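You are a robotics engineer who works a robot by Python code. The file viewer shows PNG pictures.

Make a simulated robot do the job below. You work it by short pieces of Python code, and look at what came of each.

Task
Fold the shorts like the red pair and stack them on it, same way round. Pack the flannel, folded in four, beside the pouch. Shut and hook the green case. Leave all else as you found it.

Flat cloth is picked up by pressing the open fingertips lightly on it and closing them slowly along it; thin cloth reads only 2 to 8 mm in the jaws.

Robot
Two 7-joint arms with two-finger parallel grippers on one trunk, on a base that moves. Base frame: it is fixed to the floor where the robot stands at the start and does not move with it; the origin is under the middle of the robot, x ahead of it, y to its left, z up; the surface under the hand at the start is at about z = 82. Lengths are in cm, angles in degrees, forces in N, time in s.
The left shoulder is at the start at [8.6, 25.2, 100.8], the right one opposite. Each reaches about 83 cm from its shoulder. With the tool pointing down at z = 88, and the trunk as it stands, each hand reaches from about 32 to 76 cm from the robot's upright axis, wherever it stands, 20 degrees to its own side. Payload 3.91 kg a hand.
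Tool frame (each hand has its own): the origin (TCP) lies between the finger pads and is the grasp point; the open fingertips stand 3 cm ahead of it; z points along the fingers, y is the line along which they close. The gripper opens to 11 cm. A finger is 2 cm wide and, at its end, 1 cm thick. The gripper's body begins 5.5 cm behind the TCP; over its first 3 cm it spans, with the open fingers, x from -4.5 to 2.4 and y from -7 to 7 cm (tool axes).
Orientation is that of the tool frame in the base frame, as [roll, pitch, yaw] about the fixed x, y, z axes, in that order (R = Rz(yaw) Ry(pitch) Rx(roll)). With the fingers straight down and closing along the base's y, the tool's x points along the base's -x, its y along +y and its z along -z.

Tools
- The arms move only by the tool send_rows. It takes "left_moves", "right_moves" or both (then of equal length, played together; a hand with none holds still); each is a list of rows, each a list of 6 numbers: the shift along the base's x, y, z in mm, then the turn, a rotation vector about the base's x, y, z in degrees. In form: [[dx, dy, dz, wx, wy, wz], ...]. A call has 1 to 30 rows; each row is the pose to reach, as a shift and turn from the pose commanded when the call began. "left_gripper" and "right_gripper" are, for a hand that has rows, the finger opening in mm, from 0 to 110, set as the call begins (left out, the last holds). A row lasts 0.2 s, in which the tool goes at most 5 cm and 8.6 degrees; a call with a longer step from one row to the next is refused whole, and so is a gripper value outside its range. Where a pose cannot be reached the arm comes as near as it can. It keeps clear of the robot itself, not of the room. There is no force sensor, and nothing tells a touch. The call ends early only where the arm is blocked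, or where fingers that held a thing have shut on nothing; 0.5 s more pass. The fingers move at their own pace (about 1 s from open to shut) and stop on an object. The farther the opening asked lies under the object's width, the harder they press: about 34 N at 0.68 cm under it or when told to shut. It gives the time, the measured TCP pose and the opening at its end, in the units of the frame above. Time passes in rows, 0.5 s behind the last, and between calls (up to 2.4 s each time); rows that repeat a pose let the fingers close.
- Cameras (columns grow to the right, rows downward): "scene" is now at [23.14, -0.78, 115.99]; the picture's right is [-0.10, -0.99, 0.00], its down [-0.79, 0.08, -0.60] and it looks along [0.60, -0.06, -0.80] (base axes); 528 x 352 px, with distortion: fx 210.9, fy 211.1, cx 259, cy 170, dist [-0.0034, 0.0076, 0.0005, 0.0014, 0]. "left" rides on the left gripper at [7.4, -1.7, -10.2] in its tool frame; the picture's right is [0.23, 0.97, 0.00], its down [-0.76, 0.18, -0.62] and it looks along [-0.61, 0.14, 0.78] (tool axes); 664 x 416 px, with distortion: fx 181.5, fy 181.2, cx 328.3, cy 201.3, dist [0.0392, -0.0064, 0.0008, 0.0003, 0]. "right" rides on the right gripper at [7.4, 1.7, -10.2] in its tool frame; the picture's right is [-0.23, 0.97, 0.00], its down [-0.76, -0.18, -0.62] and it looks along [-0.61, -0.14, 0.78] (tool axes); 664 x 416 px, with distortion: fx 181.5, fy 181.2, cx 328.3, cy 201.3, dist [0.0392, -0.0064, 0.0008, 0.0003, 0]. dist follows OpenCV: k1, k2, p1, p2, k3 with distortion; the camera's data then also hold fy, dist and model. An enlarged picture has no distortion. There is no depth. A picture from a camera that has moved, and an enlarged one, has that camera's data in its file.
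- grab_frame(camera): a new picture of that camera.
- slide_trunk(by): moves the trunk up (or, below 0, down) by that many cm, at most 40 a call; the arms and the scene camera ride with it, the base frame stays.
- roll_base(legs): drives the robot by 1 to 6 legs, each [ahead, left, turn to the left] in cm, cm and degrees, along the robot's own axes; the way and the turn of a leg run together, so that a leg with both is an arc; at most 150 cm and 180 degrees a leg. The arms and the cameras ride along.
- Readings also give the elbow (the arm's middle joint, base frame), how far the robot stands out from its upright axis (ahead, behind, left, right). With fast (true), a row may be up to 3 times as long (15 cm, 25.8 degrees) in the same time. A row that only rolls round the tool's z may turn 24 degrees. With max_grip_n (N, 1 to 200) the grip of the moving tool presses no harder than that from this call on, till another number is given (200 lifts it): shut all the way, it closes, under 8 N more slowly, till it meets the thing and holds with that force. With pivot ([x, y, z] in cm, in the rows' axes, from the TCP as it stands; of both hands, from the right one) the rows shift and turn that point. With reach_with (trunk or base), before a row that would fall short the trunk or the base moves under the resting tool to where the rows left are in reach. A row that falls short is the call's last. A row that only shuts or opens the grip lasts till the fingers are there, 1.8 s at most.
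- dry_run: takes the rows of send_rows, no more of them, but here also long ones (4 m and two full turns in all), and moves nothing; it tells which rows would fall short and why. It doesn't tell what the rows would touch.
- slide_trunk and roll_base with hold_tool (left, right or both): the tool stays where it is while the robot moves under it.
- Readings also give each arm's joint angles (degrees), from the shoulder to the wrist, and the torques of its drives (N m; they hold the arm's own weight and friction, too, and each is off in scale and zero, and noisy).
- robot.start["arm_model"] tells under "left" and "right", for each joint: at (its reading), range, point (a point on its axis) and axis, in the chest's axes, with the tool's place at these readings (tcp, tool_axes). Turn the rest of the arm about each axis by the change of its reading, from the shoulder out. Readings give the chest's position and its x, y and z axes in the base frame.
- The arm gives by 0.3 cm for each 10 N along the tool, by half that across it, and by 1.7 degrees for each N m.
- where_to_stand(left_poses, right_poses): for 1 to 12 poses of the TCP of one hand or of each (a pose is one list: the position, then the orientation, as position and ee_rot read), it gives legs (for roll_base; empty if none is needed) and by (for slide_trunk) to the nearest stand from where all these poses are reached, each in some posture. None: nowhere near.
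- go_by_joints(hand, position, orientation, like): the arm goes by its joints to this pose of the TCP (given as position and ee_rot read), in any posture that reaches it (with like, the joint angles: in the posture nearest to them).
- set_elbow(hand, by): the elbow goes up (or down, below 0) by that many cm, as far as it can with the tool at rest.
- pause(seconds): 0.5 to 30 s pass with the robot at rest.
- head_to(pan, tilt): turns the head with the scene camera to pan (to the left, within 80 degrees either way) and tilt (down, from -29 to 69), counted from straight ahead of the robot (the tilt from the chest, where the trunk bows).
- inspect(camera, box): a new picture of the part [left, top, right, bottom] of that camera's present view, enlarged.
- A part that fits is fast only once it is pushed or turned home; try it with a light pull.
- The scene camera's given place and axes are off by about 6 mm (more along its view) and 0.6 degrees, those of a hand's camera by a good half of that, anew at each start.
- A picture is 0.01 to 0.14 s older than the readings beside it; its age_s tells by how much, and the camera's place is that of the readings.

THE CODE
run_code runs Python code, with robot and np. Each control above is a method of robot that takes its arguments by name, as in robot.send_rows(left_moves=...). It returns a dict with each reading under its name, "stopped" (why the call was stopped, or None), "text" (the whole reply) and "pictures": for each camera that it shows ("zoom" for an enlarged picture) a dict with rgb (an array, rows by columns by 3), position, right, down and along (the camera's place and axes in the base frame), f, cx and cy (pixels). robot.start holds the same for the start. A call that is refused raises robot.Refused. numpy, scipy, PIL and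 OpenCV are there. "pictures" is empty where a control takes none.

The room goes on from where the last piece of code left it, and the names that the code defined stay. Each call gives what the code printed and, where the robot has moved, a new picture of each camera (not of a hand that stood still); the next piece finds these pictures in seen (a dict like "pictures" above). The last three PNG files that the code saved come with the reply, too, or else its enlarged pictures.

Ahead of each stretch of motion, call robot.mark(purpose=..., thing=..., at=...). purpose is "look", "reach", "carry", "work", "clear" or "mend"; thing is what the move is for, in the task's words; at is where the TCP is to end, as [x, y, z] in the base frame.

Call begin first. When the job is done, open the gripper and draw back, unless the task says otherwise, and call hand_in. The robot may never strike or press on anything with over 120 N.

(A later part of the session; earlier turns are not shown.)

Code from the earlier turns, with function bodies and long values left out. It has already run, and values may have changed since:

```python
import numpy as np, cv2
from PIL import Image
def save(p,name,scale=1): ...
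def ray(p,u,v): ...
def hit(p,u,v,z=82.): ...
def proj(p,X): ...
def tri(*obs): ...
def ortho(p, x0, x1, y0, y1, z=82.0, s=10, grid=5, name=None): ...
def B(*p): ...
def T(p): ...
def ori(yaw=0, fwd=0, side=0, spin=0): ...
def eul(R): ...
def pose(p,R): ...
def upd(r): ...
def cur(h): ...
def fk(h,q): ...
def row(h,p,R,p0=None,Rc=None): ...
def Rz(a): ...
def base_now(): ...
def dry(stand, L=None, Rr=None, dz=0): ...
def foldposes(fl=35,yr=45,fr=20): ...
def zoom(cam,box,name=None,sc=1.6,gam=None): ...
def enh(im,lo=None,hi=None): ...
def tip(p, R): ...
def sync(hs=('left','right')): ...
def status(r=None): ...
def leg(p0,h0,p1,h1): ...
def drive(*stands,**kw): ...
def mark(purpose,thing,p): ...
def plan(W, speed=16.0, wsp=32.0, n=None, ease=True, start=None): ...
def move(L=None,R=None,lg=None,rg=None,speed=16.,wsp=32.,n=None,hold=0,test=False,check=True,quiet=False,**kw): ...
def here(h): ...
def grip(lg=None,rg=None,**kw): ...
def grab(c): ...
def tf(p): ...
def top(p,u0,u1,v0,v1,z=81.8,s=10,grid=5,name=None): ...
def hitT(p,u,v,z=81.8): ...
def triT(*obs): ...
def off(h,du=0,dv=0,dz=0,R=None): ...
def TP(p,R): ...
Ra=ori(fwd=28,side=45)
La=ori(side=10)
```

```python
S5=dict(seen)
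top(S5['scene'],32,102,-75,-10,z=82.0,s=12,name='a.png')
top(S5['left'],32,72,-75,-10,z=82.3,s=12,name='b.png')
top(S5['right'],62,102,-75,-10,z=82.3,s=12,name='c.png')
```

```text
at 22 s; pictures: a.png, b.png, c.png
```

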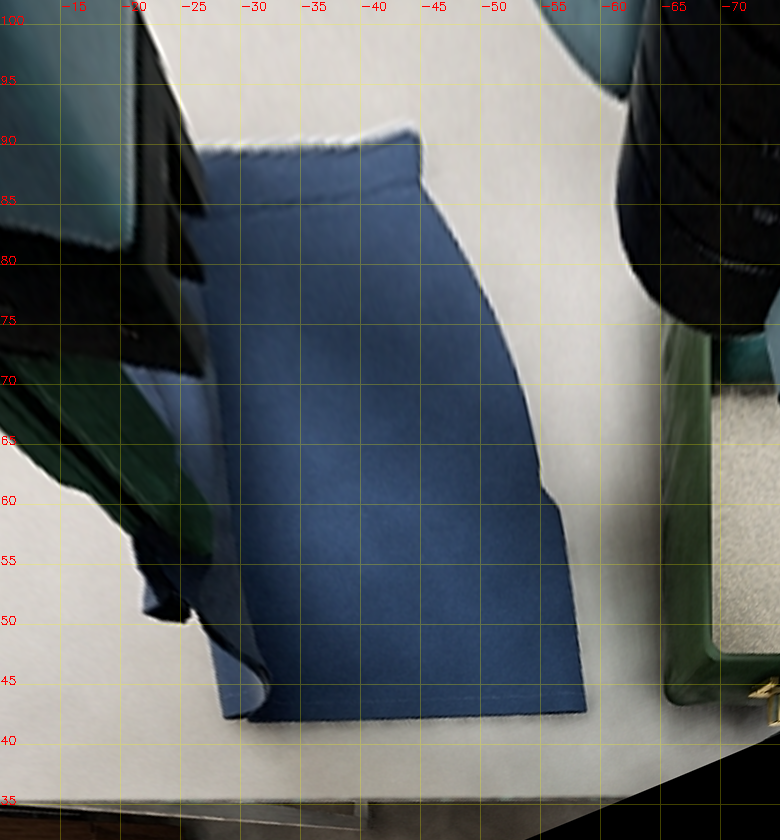

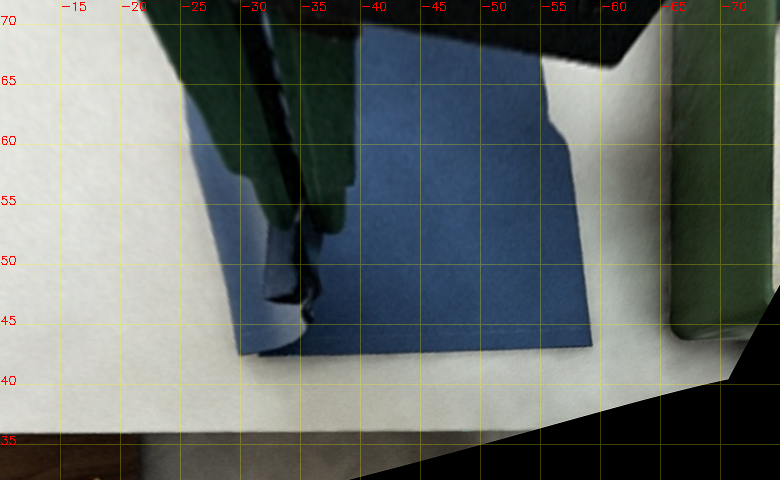

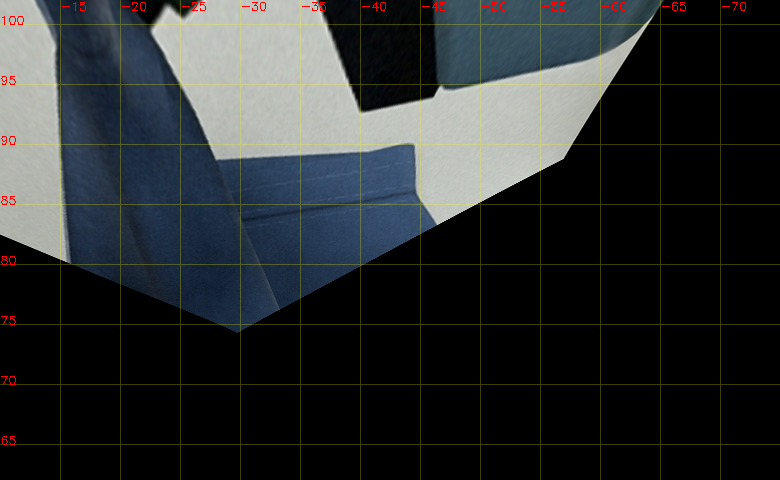

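```python
Le=ori(side=28); Re=ori(fwd=28,side=36)
mark('work','shorts',tip((45.9,-52,84.3),Le))
move(L=[TP((45.2,-46.5,95),ori(side=19)),TP((45.7,-50.3,89),ori(side=26)),TP((45.9,-52,84.3),Le)],
     R=[TP((86.5,-32,91.3),ori(fwd=28,side=43)),TP((87,-36,87.5),ori(fwd=28,side=39)),TP((87.2,-37.9,84.3),Re)],speed=12,wsp=28)
S6=dict(seen)
```

```text
Traceback (most recent call last):
  File "code24", line 4, in <module>
    move(L=[TP((45.2,-46.5,95),ori(side=19)),TP((45.7,-50.3,89),ori(side=26)),TP((45.9,-52,84.3),Le)],
    ~~~~^^^^^^^^^^^^^^^^^^^^^^^^^^^^^^^^^^^^^^^^^^^^^^^^^^^^^^^^^^^^^^^^^^^^^^^^^^^^^^^^^^^^^^^^^^^^^^
  File "code12", line 61, in move
    if 'every row is in reach' not in t: raise RuntimeError('%d rows: %s'%(N,t))
                                         ^^^^^^^^^^^^^^^^^^^^^^^^^^^^^^^^^^^^^^^
RuntimeError: 10 rows: left hand would fall short: row 9, 10 (row 9: the arm would meet the robot's body; short by 1.6 cm and 1.0 degrees; the last pose is in reach with the trunk moved by 5.0 cm; with reach_with the robot looks for a place from which the rows are in reach)
at 22 s; pictures: scene
```

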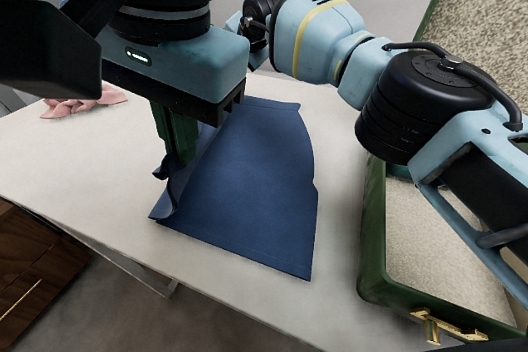

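```python
for Le in (ori(side=24,fwd=-8),ori(side=20,fwd=-8),ori(side=15,fwd=-10)):
    try:
        mark('work','shorts',tip((45.9,-52,84.3),Le))
        move(L=[TP((45.2,-46.5,95),ori(side=15,fwd=-3)),TP((45.7,-50.3,89),Le),TP((45.9,-52,84.3),Le)],
         R=[TP((86.5,-32,91.3),ori(fwd=28,side=43)),TP((87,-36,87.5),ori(fwd=28,side=39)),TP((87.2,-37.9,84.3),Re)],speed=12,wsp=28)
        break
    except RuntimeError as e: print(e)
```

```text
t=25.5 stop=None base(u,v,h)=[ 10.7  -66.04] 30.3
 left tcp [ 46.34 -53.19  87.02] err [0.03 0.02 0.01] aerr 0.3 open 0.39 q [135, -11, -92, 93, 100, -110, 75] tq [14.23, 2.12, 8.4, -0.24, 0.03, -0.29, -0.18] elbow [ 38. -32. 106.]
 right tcp [ 85.78 -39.53  86.46] err [-0.02 -0.07  0.02] aerr 0.1 open 0.86 q [127, 24, -95, 64, -107, 46, -91] tq [19.97, -3.59, 7.66, -0.06, -0.46, -0.47, 0.5] elbow [ 64. -77. 102.]
  ["left joints allow a turn about the tool's z of: [240.0, 0.0]", "right joints allow a turn about the tool's z of: [300.0, -80.0]"]
at 26 s; pictures: scene, right, left
```

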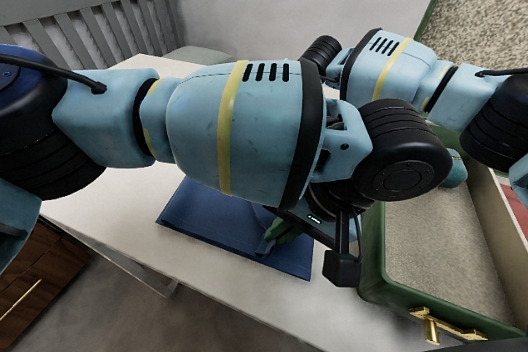

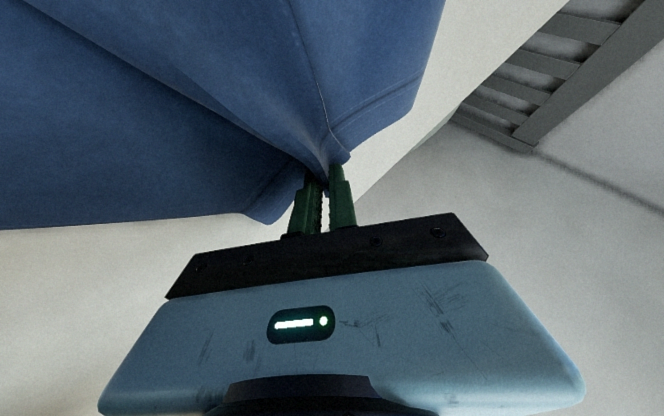

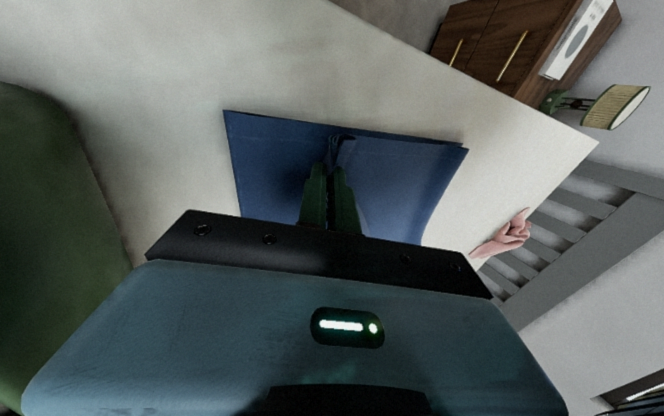

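```python
S6=dict(seen)
top(S6['left'],35,65,-65,-20,z=82.5,s=20,name='a.png')
top(S6['right'],50,100,-65,-15,z=82.6,s=16,name='b.png')
zoom('scene',[140,160,330,300],'c.png',1.8)
```

```text
at 26 s; pictures: a.png, b.png, c.png
```

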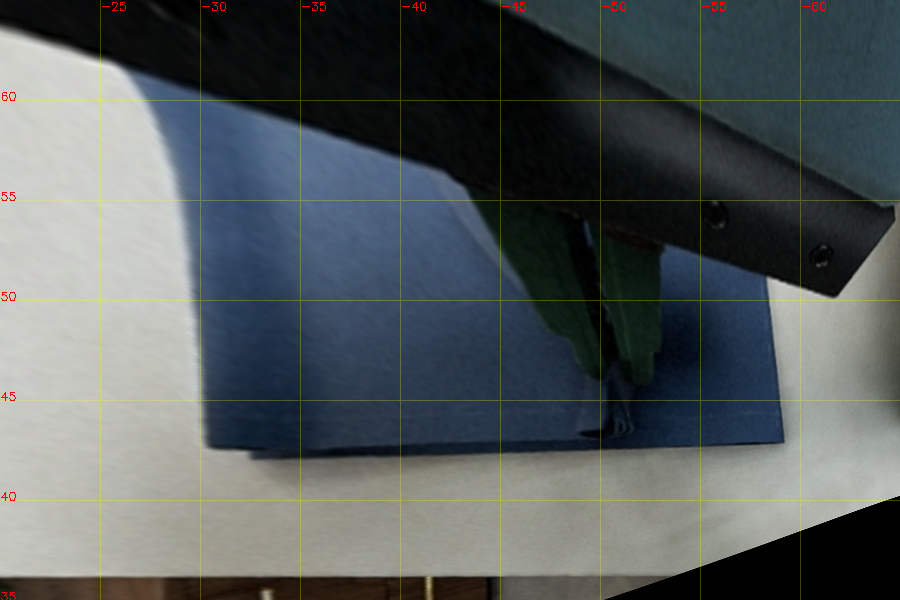

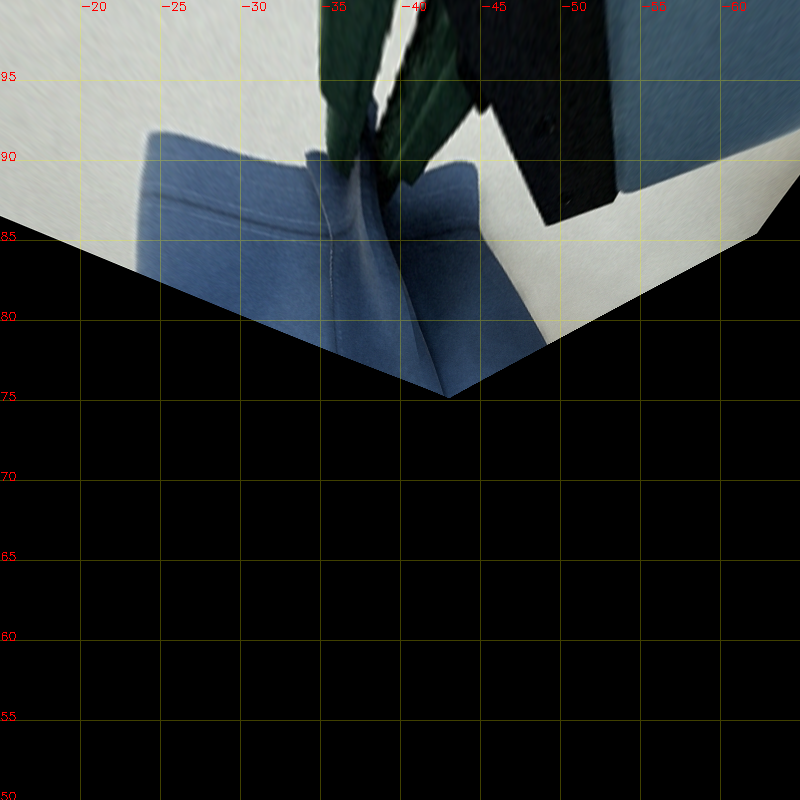

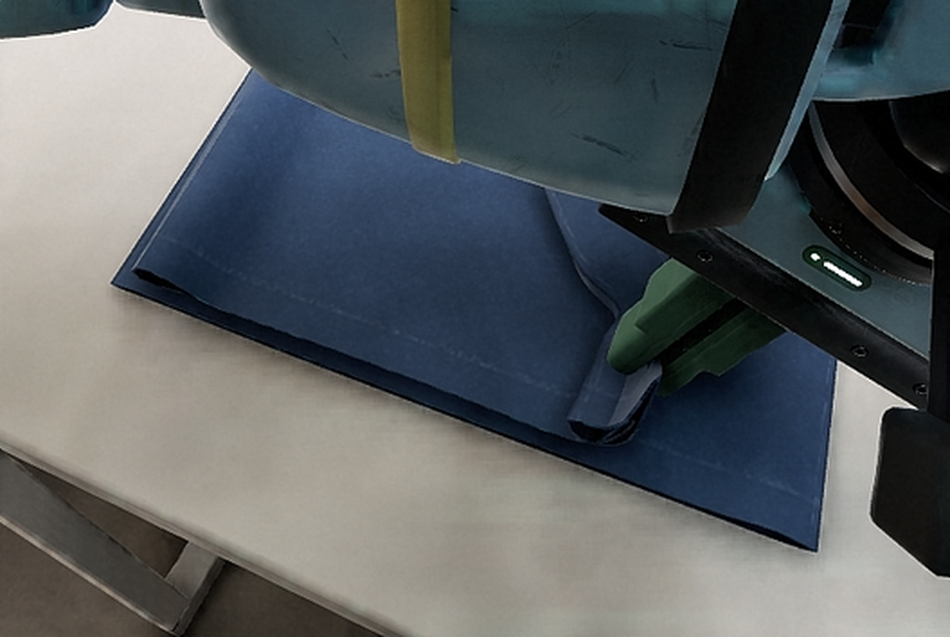

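```python
mark('clear','shorts',(48,-52,98))
move(L=[TP((46,-52.8,85.2),Le),TP((46.5,-54.5,88),ori(side=18,fwd=-6)),TP((48,-52,95),ori(side=5))],
     R=[TP((87,-38.8,85.4),Re),TP((86,-42,88.5),ori(fwd=26,side=30)),TP((80,-46,96),ori(fwd=15,side=10))],lg=50,rg=50,speed=[3,9,16])
```

```text
Traceback (most recent call last):
  File "code27", line 3, in <module>
    move(L=[TP((46,-52.8,85.2),Le),TP((46.5,-54.5,88),ori(side=18,fwd=-6)),TP((48,-52,95),ori(side=5))],
    ~~~~^^^^^^^^^^^^^^^^^^^^^^^^^^^^^^^^^^^^^^^^^^^^^^^^^^^^^^^^^^^^^^^^^^^^^^^^^^^^^^^^^^^^^^^^^^^^^^^^
  File "code12", line 61, in move
    if 'every row is in reach' not in t: raise RuntimeError('%d rows: %s'%(N,t))
                                         ^^^^^^^^^^^^^^^^^^^^^^^^^^^^^^^^^^^^^^^
RuntimeError: 10 rows: left hand would fall short: row 3, 4, 5 (row 3: the arm would meet the robot's body; short by 0.5 cm and 0.0 degrees; another posture of the arm reaches the last pose; with reach_with the robot looks for a place from which the rows are in reach)
at 26 s; pictures: scene
```

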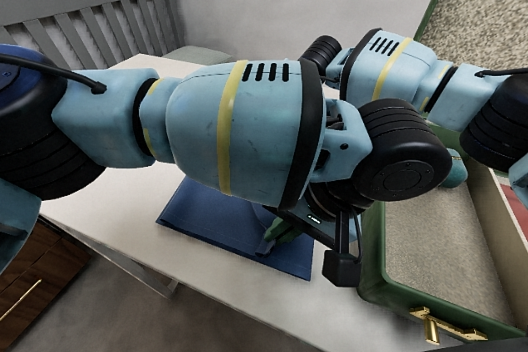

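```python
mark('clear','shorts',(48,-46,98))
move(L=[TP((46,-52.3,85.4),ori(side=22,fwd=-7)),TP((46.5,-53,88.5),ori(side=12,fwd=-4)),TP((49,-47,95),ori(side=0))],
     R=[TP((87,-38.8,85.4),Re),TP((86,-42,88.5),ori(fwd=26,side=30)),TP((80,-46,96),ori(fwd=15,side=10))],lg=50,rg=50,speed=[3,9,16])
```

```text
t=28.3 stop=None base(u,v,h)=[ 10.7  -66.05] 30.3
 left tcp [ 48.98 -47.04  98.  ] err [-0.02 -0.04  0.  ] aerr 0.3 open 4.95 q [142, 8, -80, 97, 108, -99, 60] tq [16.19, 1.14, 7.99, -1.76, -0.03, -0.04, -0.12] elbow [ 32. -22. 111.]
 right tcp [ 79.22 -46.56  98.87] err [-0.   -0.05  0.02] aerr 0.4 open 5.03 q [144, 23, -93, 64, -87, 86, -107] tq [18.43, -3.81, 6.75, -0.69, -0.36, -0.27, 0.32] elbow [ 62. -77. 111.]
  ["left joints allow a turn about the tool's z of: [230.0, -120.0]", "right joints allow a turn about the tool's z of: [280.0, -60.0]"]
at 28 s; pictures: scene, right, left
```

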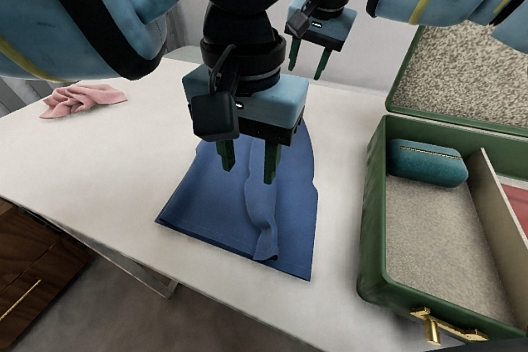

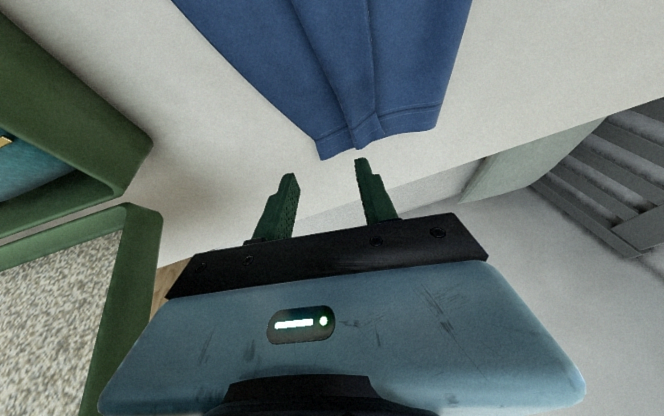

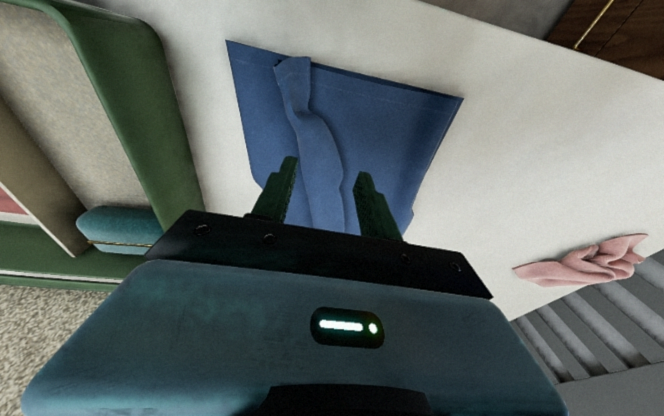

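```python
S7=dict(seen)
a=top(S7['left'],37,97,-65,-20,z=82.8,s=14)
b=top(S7['right'],37,97,-65,-20,z=82.8,s=14)
Image.fromarray(np.hstack([a,b])).save('a.png')
zoom('left',[240,30,400,160],'b.png',1.6)
zoom('scene',[215,150,325,290],'c.png',1.8)
```

```text
at 28 s; pictures: a.png, b.png, c.png
```

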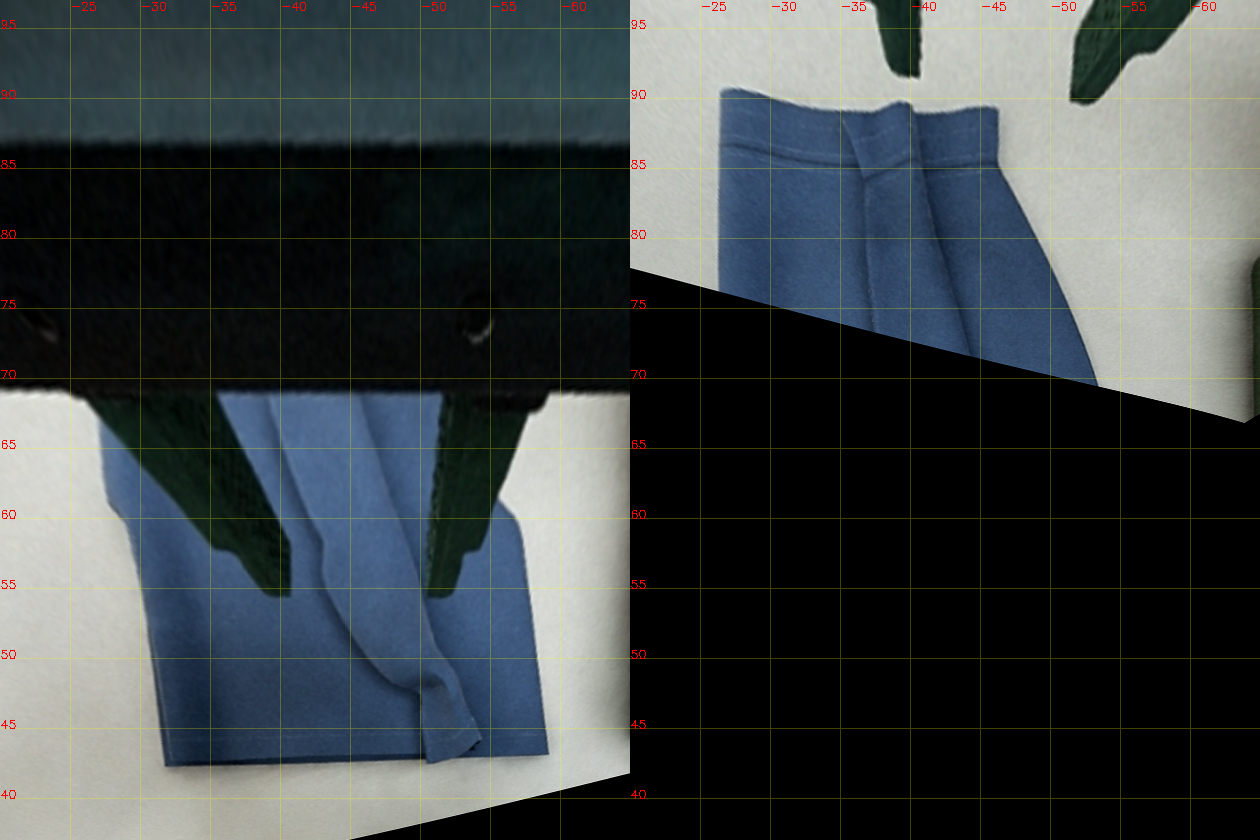

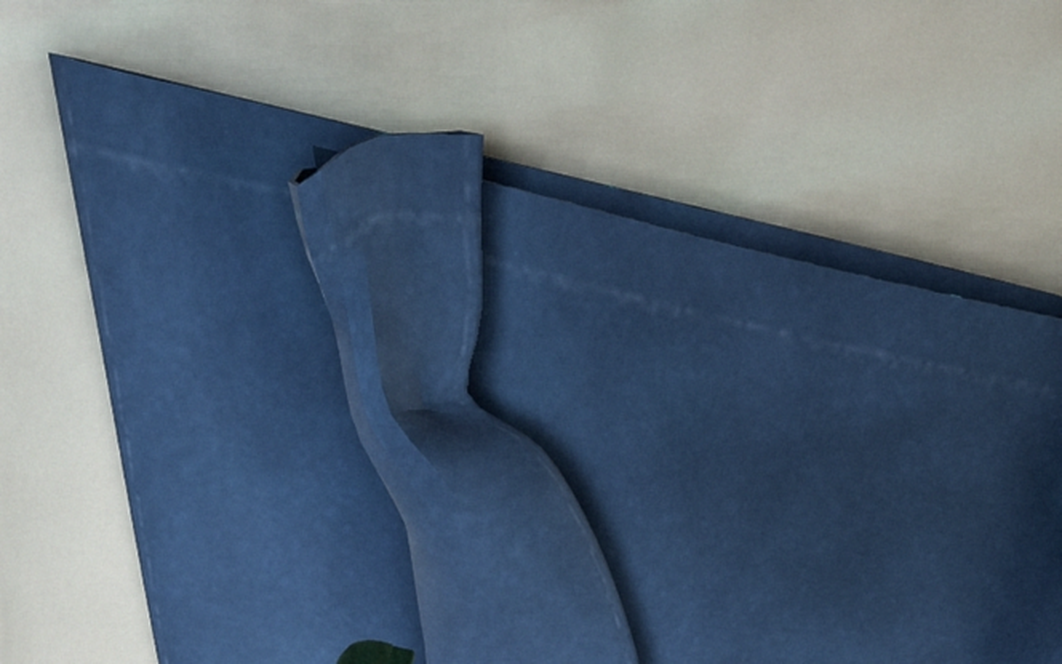

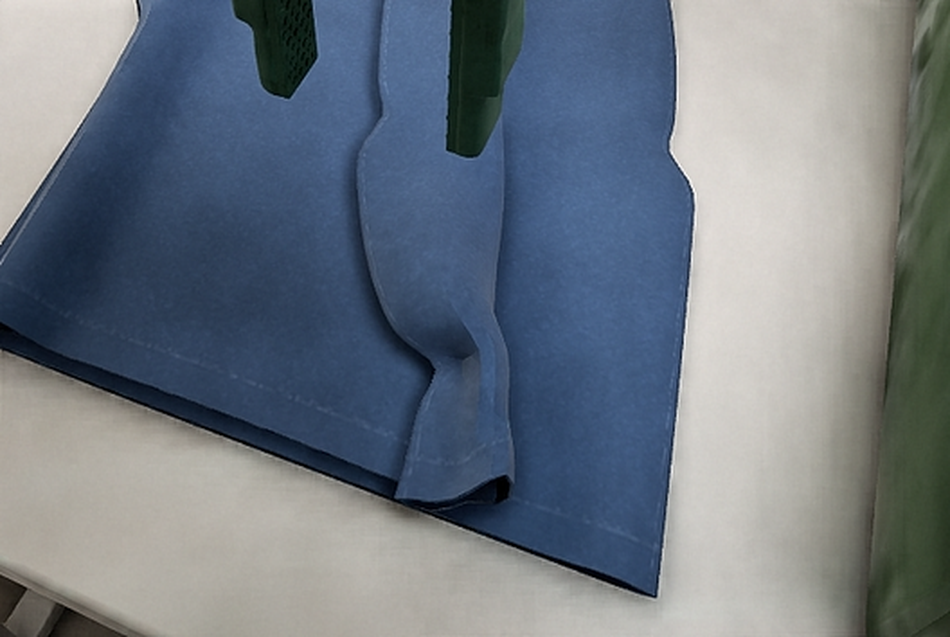

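```python
zoom('right',[290,20,450,170],'a.png',1.6)
ZH=zoom('scene',[390,280,500,352],'b.png',2)
```

```text
at 28 s; pictures: a.png, b.png
```

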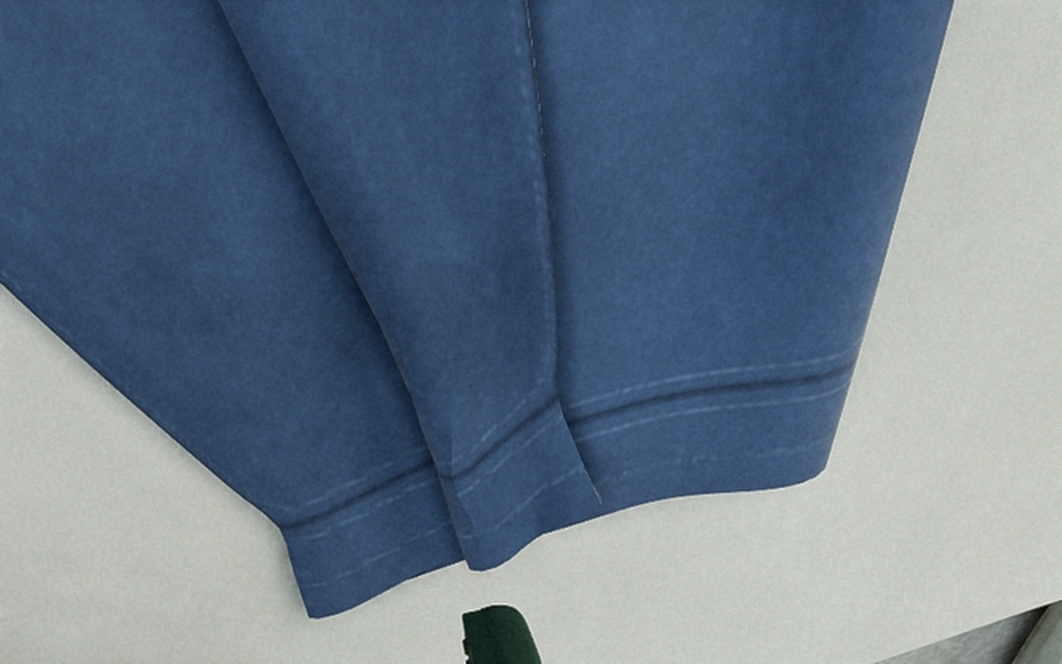

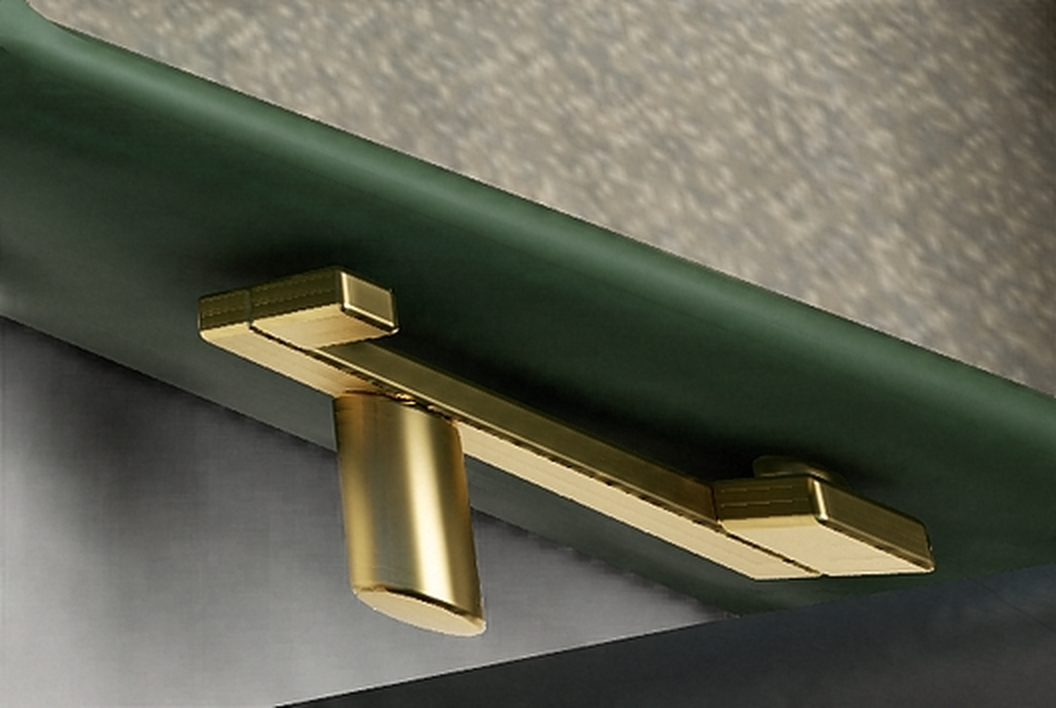

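```python
Ls=ori(side=-2); Rs_=ori(fwd=20,side=-2)
mark('mend','shorts',tip((52.5,-42.6,82.7),Ls))
move(L=[TP((52,-43,88),Ls),TP((52.5,-42.6,85),Ls)],R=[TP((78,-37,88.5),Rs_),TP((77.5,-35.2,85.3),Rs_)],lg=0,rg=0,speed=[14,8],max_grip_n=200)
S8=dict(seen)
```

```text
t=30.4 stop=None base(u,v,h)=[ 10.7  -66.04] 30.3
 left tcp [ 52.49 -42.49  88.  ] err [-0.01  0.01  0.  ] aerr 0.2 open 0.00 q [132, 13, -87, 95, 98, -91, 52] tq [16.62, 0.13, 8.61, 0.03, -0.07, 0.13, -0.17] elbow [ 32. -19. 105.]
 right tcp [ 76.45 -35.1   88.12] err [-0.02  0.    0.  ] aerr 0.3 open 0.00 q [133, -5, -101, 33, -94, 85, -111] tq [20.87, -1.46, 4.17, -1.08, -0.45, 0.03, 0.39] elbow [ 56. -62. 105.]
  ["left joints allow a turn about the tool's z of: [220.0, -120.0]", "right joints allow a turn about the tool's z of: [280.0, -60.0]"]
at 30 s; pictures: scene, right, left
```

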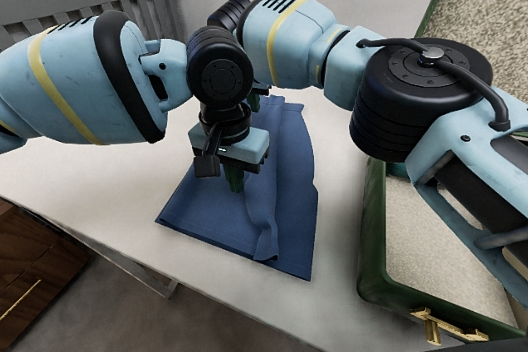

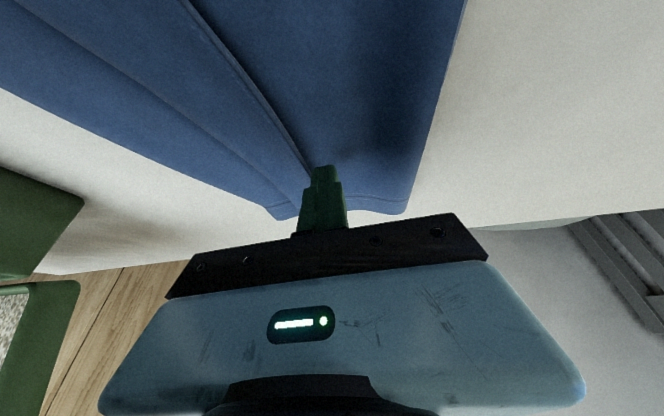

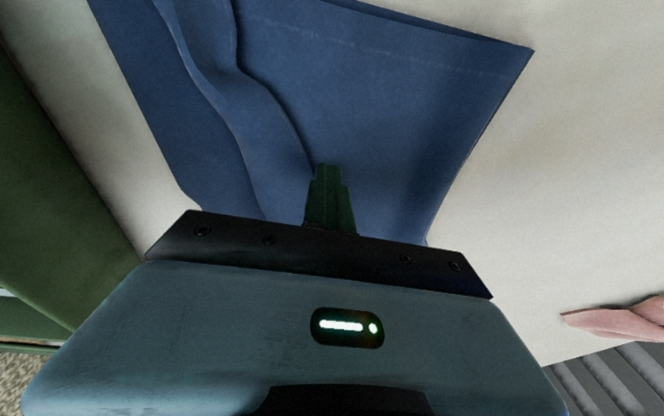

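```python
S8=dict(seen)
def marks(p,pts,box,name,sc=1.5):
    z=zoom(p,box); im=np.ascontiguousarray(cv2.resize(z['rgb'],None,fx=sc,fy=sc,interpolation=cv2.INTER_CUBIC))
    for X in pts:
        u,v=proj(tf(z),X)[0]; cv2.drawMarker(im,(int((u+.5)*sc),int((v+.5)*sc)),(255,0,0),cv2.MARKER_CROSS,9,1)
    Image.fromarray(im).save(name); return z
a=top(S8['left'],40,65,-62,-30,z=83.3,s=20)
b=top(S8['right'],65,90,-55,-23,z=83.3,s=20)
Image.fromarray(np.hstack([a,b])).save('a.png')
marks('left',[(52.5+i,-42.6+j,83) for i in(-1,1) for j in(-1,1)],[250,70,410,210],'b.png')
marks('right',[(77.5+i,-35.2+j,83) for i in(-1,1) for j in(-1,1)],[250,70,410,210],'c.png');
```

```text
at 30 s; pictures: a.png, b.png, c.png
```

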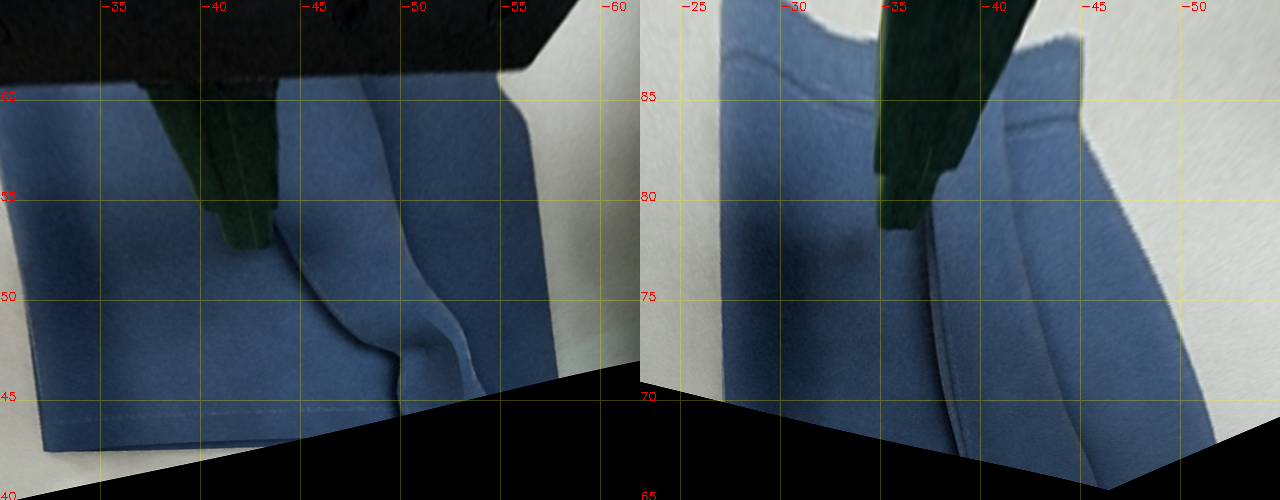

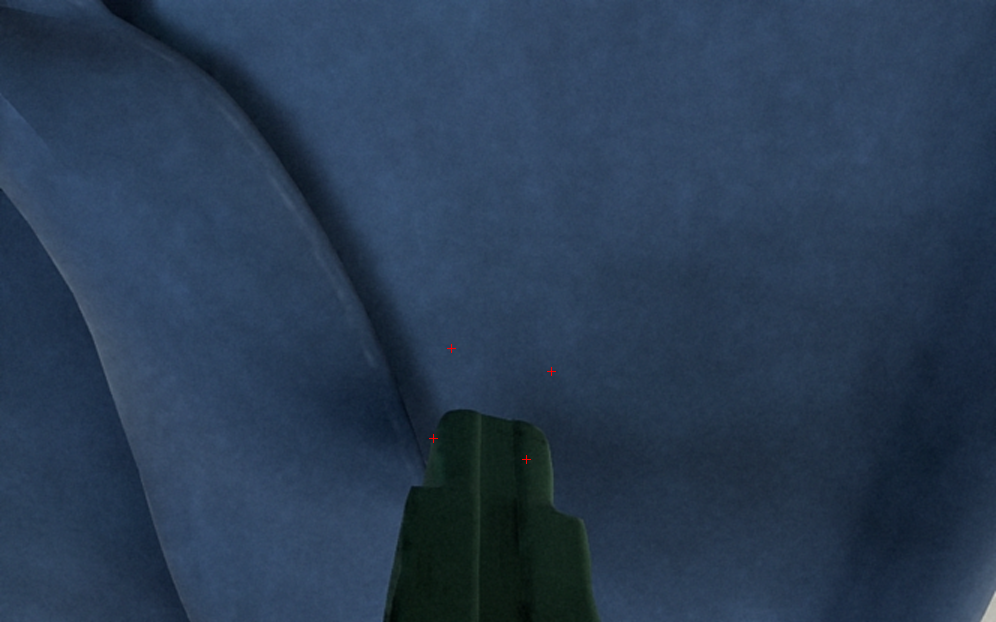

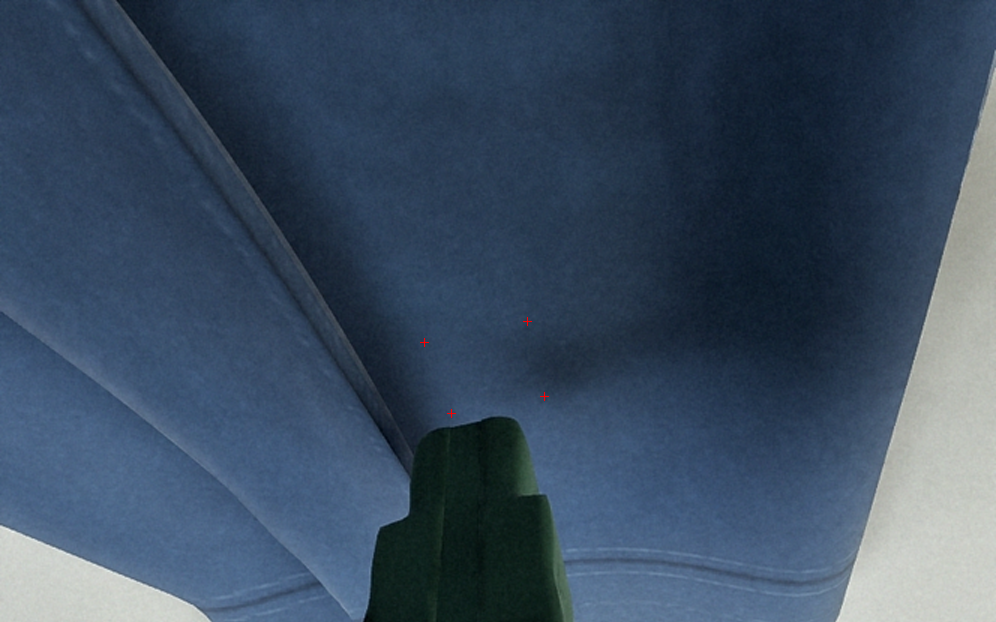

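```python
mark('mend','shorts',tip((52.2,-42.5,82.6),Ls))
move(L=[TP((52.2,-42.5,82.6),Ls)],R=[TP((77.5,-35.4,82.85),Rs_)],speed=5)
```

```text
t=31.5 stop=None base(u,v,h)=[ 10.7  -66.04] 30.3
 left tcp [ 52.19 -42.43  85.7 ] err [-0.01 -0.04  0.1 ] aerr 0.2 open 0.00 q [130, 13, -89, 97, 96, -90, 52] tq [15.67, 0.68, 7.92, 0.39, -0.06, 0.05, -0.12] elbow [ 31. -19. 103.]
 right tcp [ 76.47 -35.31  85.7 ] err [-0.   -0.01  0.03] aerr 0.2 open 0.00 q [132, -4, -102, 35, -95, 83, -109] tq [20.26, -1.67, 3.87, -0.59, -0.53, -0.11, 0.42] elbow [ 56. -62. 104.]
  ["left joints allow a turn about the tool's z of: [220.0, -120.0]", "right joints allow a turn about the tool's z of: [280.0, -60.0]"]
at 31 s; pictures: scene, right, left
```

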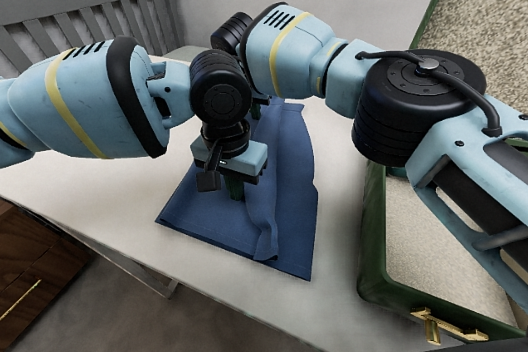

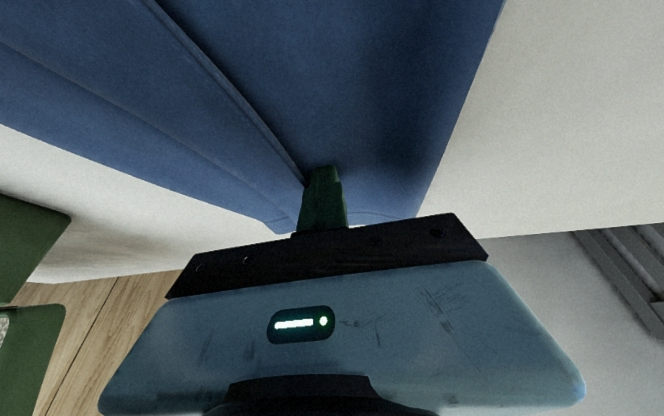

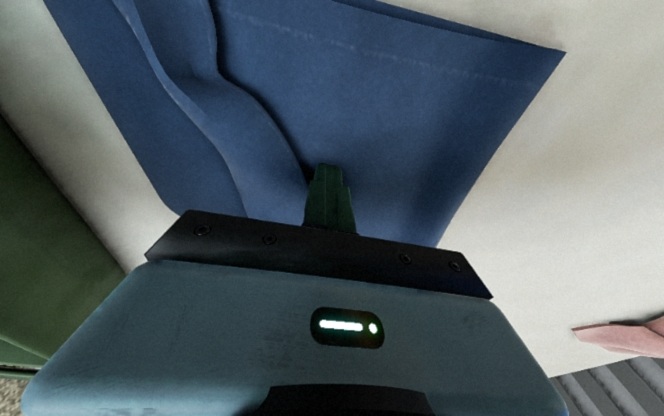

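```python
mark('mend','shorts',off('left',dv=-3)[0])
move(L=[off('left',dv=-3,dz=0)],R=[off('right',dv=-3,dz=-.1)],lg=60,rg=60,n=2)
```

```text
t=32.2 stop=None base(u,v,h)=[ 10.7  -66.05] 30.2
 left tcp [ 52.16 -45.54  85.77] err [-0.04 -0.14  0.17] aerr 0.3 open 5.93 q [130, 10, -89, 96, 96, -89, 56] tq [15.21, 1.49, 7.29, -0.06, -0.07, -0.07, -0.11] elbow [ 33. -21. 104.]
 right tcp [ 76.45 -38.49  85.69] err [-0.02 -0.19  0.12] aerr 0.2 open 5.97 q [133, 4, -102, 51, -96, 83, -102] tq [18.76, -3.58, 5.64, -0.74, -0.23, -0.12, 0.32] elbow [ 59. -67. 105.]
  ["left joints allow a turn about the tool's z of: [220.0, -140.0]", "right joints allow a turn about the tool's z of: [270.0, -60.0]"]
at 32 s; pictures: scene, right, left
```

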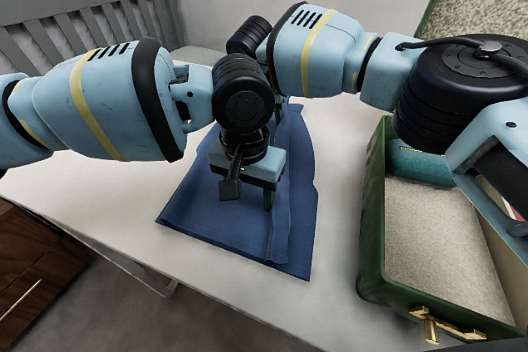

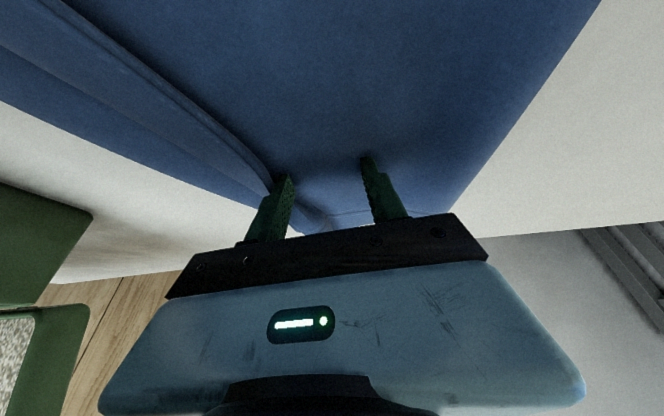

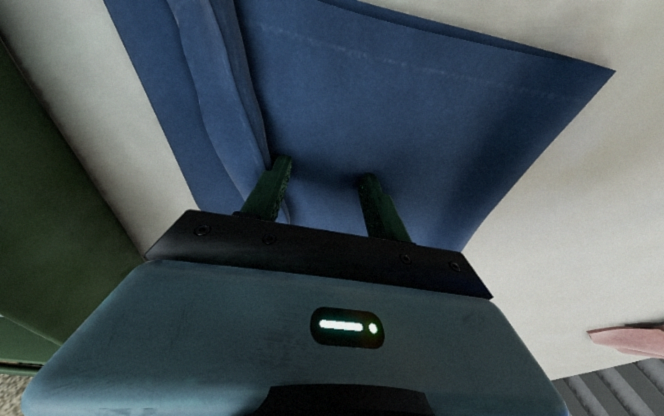

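```python
mark('mend','shorts',off('left',dv=-2.5)[0])
move(L=[off('left',dv=-2.5,dz=0)],R=[off('right',dv=-2.5,dz=0)],lg=110,rg=110,n=2)
zoom('left',[130,0,430,230],'a.png',1.5);zoom('right',[100,20,420,250],'b.png',1.5);
```

```text
t=33.4 stop=None base(u,v,h)=[ 10.7  -66.04] 30.3
 left tcp [ 52.19 -47.86  85.77] err [-0.01  0.03  0.17] aerr 0.4 open 11.00 q [130, 6, -89, 95, 96, -89, 58] tq [14.58, 0.52, 7.05, 0.27, 0.28, 0.31, -0.13] elbow [ 34. -22. 104.]
 right tcp [ 76.45 -40.88  85.74] err [-0.02 -0.08  0.17] aerr 0.5 open 10.96 q [134, 10, -102, 60, -96, 82, -99] tq [17.17, -3.27, 6.02, -0.25, -0.16, 0.1, 0.3] elbow [ 61. -70. 105.]
  ["left joints allow a turn about the tool's z of: [230.0, -110.0]", "right joints allow a turn about the tool's z of: [270.0, -70.0]"]
at 33 s; pictures: scene, right, left, a.png, b.png
```

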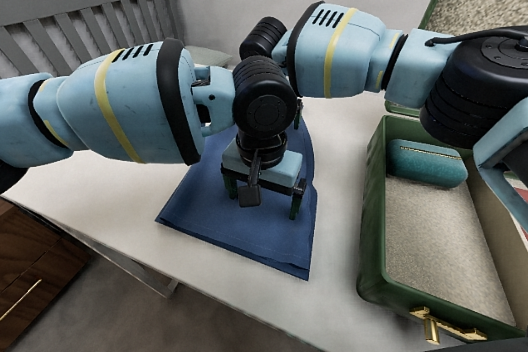

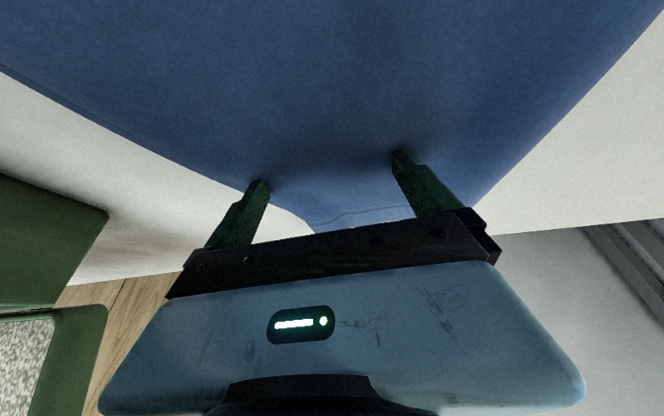

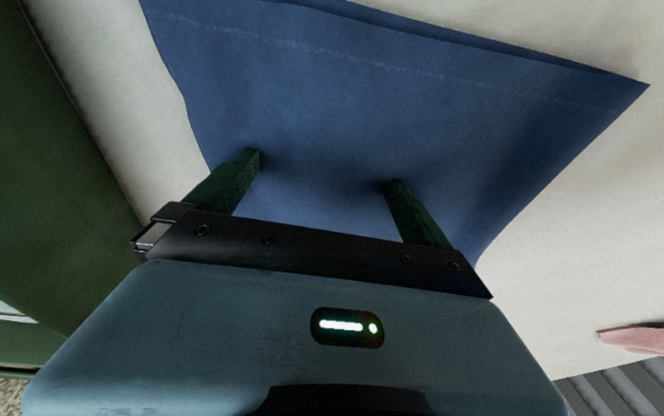

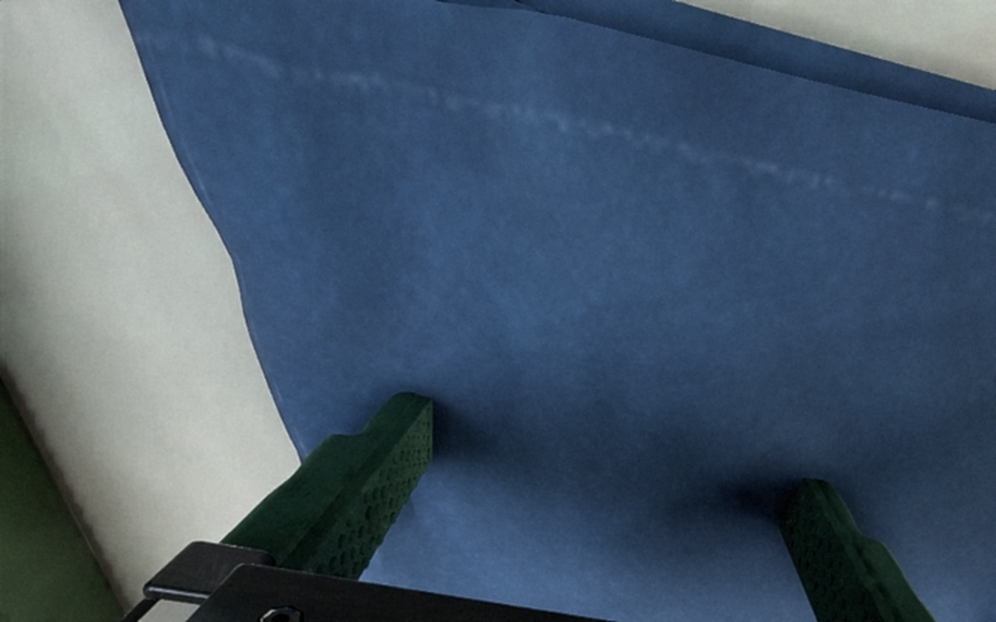

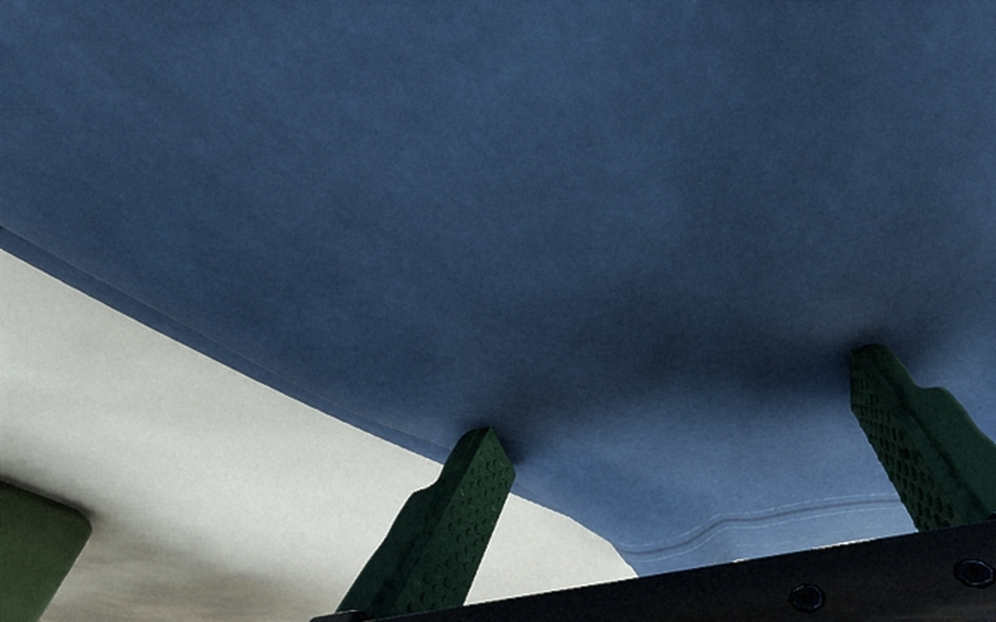

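```python
Lw=[off('left',dz=4),((54,-42,95),ori(yaw=-15)),((54,-30,101),ori(yaw=-45))]
Rw=[off('right',dz=4),((72,-52,100),ori(fwd=20)),((60,-84,111),ori(fwd=15,yaw=-10))]
move(L=Lw,R=Rw,test=True)
mark('look','red pair',(60,-84,111))
move(L=Lw,R=Rw,lg=90,rg=90,speed=[10,20,22])
```

```text
20 rows: right hand would fall short: row 17, 18, 19, 20 (row 17: joint 1, 6 at its end (1 is at the shoulder); short by 2.9 cm and 1.0 degrees; another posture of the arm reaches the last pose; with reach_with the robot looks for a place from which the rows are in reach)
Traceback (most recent call last):
  File "code36", line 6, in <module>
    move(L=Lw,R=Rw,lg=90,rg=90,speed=[10,20,22])
    ~~~~^^^^^^^^^^^^^^^^^^^^^^^^^^^^^^^^^^^^^^^^
  File "code12", line 61, in move
    if 'every row is in reach' not in t: raise RuntimeError('%d rows: %s'%(N,t))
                                         ^^^^^^^^^^^^^^^^^^^^^^^^^^^^^^^^^^^^^^^
RuntimeError: 16 rows: right hand would fall short: row 14, 15, 16 (row 14: joint 1, 6 at its end (1 is at the shoulder); short by 3.1 cm and 1.0 degrees; another posture of the arm reaches the last pose; with reach_with the robot looks for a place from which the rows are in reach)
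at 33 s; pictures: scene
```

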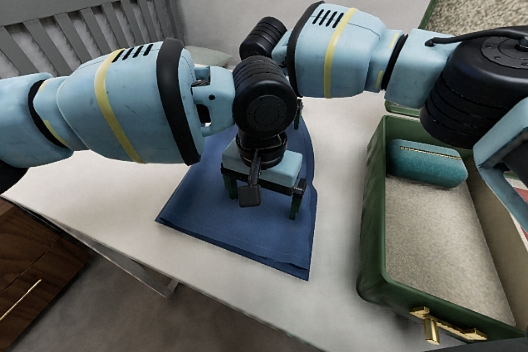

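```python
Lw=[off('left',dz=4),((54,-42,94),ori(yaw=-15)),((57,-28,99),ori(yaw=-50))]
Rw=[off('right',dz=4),((72,-50,98),ori(fwd=18)),((65,-66,106),ori(fwd=12,yaw=-15))]
mark('look','red pair',(65,-66,106))
move(L=Lw,R=Rw,lg=90,rg=90,speed=[10,20,22])
S9=dict(seen)
```

```text
t=36.3 stop=None base(u,v,h)=[ 10.7  -66.04] 30.3
 left tcp [ 56.94 -27.91  98.98] err [-0.06  0.09 -0.02] aerr 0.3 open 9.01 q [141, 17, -85, 70, 101, -104, -24] tq [18.84, 0.27, 7.62, -0.46, -0.11, 0.11, -0.08] elbow [ 29. -18. 110.]
 right tcp [ 64.98 -66.01 106.  ] err [-0.02 -0.01 -0.  ] aerr 0.2 open 9.05 q [161, 49, -92, 107, -71, 109, -77] tq [11.66, -6.8, 6.92, -2.34, -0.3, 0.13, 0.43] elbow [ 59. -94. 115.]
  ["left joints allow a turn about the tool's z of: [140.0, -200.0]", "right joints allow a turn about the tool's z of: [250.0, -90.0]"]
at 36 s; pictures: scene, right, left
```

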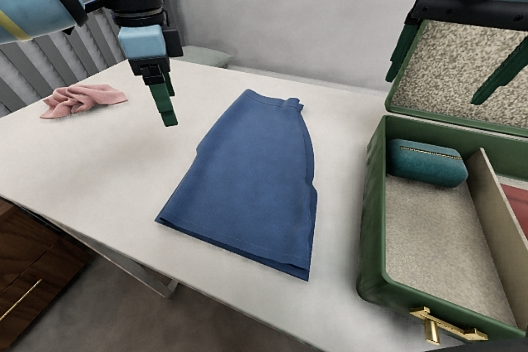

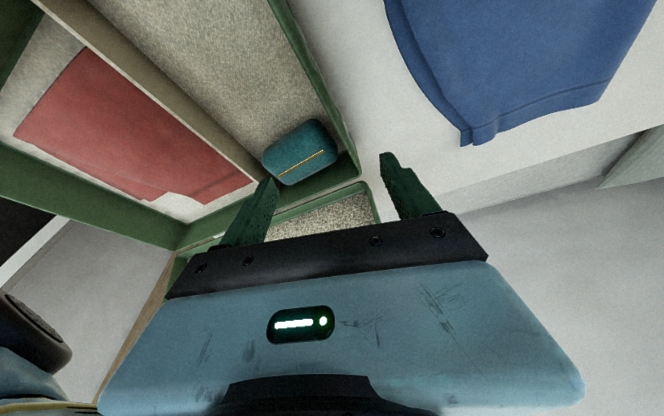

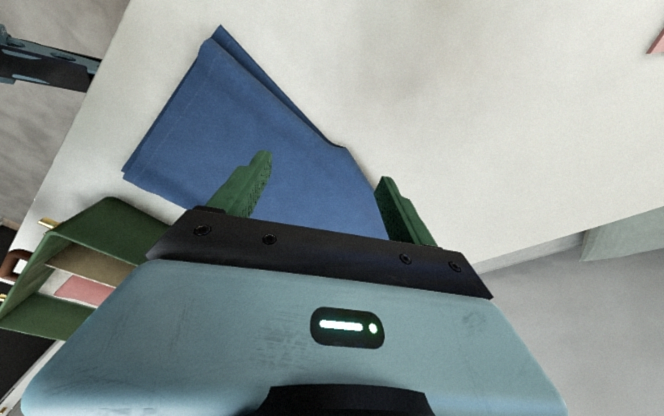

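```python
S9=dict(seen)
zs=zoom('scene',[140,70,340,290]); a=top(zs,38,96,-64,-20,z=82.4,s=14)
zr=zoom('right',[370,0,664,170]); b=top(zr,38,96,-64,-20,z=82.8,s=14)
Image.fromarray(np.hstack([a,b])).save('a.png')
ZR=zoom('right',[0,0,300,260]); top(ZR,40,85,-125,-62,z=83.3,s=16,name='b.png')
r=upd(robot.head_to(pan=-55,tilt=45)); S10=r['pictures']['scene']; save(S10,'c.png',2)
```

```text
Traceback (most recent call last):
  File "code38", line 7, in <module>
    r=upd(robot.head_to(pan=-55,tilt=45)); S10=r['pictures']['scene']; save(S10,'c.png',2)
                                               ~~~~~~~~~~~~~^^^^^^^^^
KeyError: 'scene'
at 38 s; pictures: scene, a.png, b.png
```

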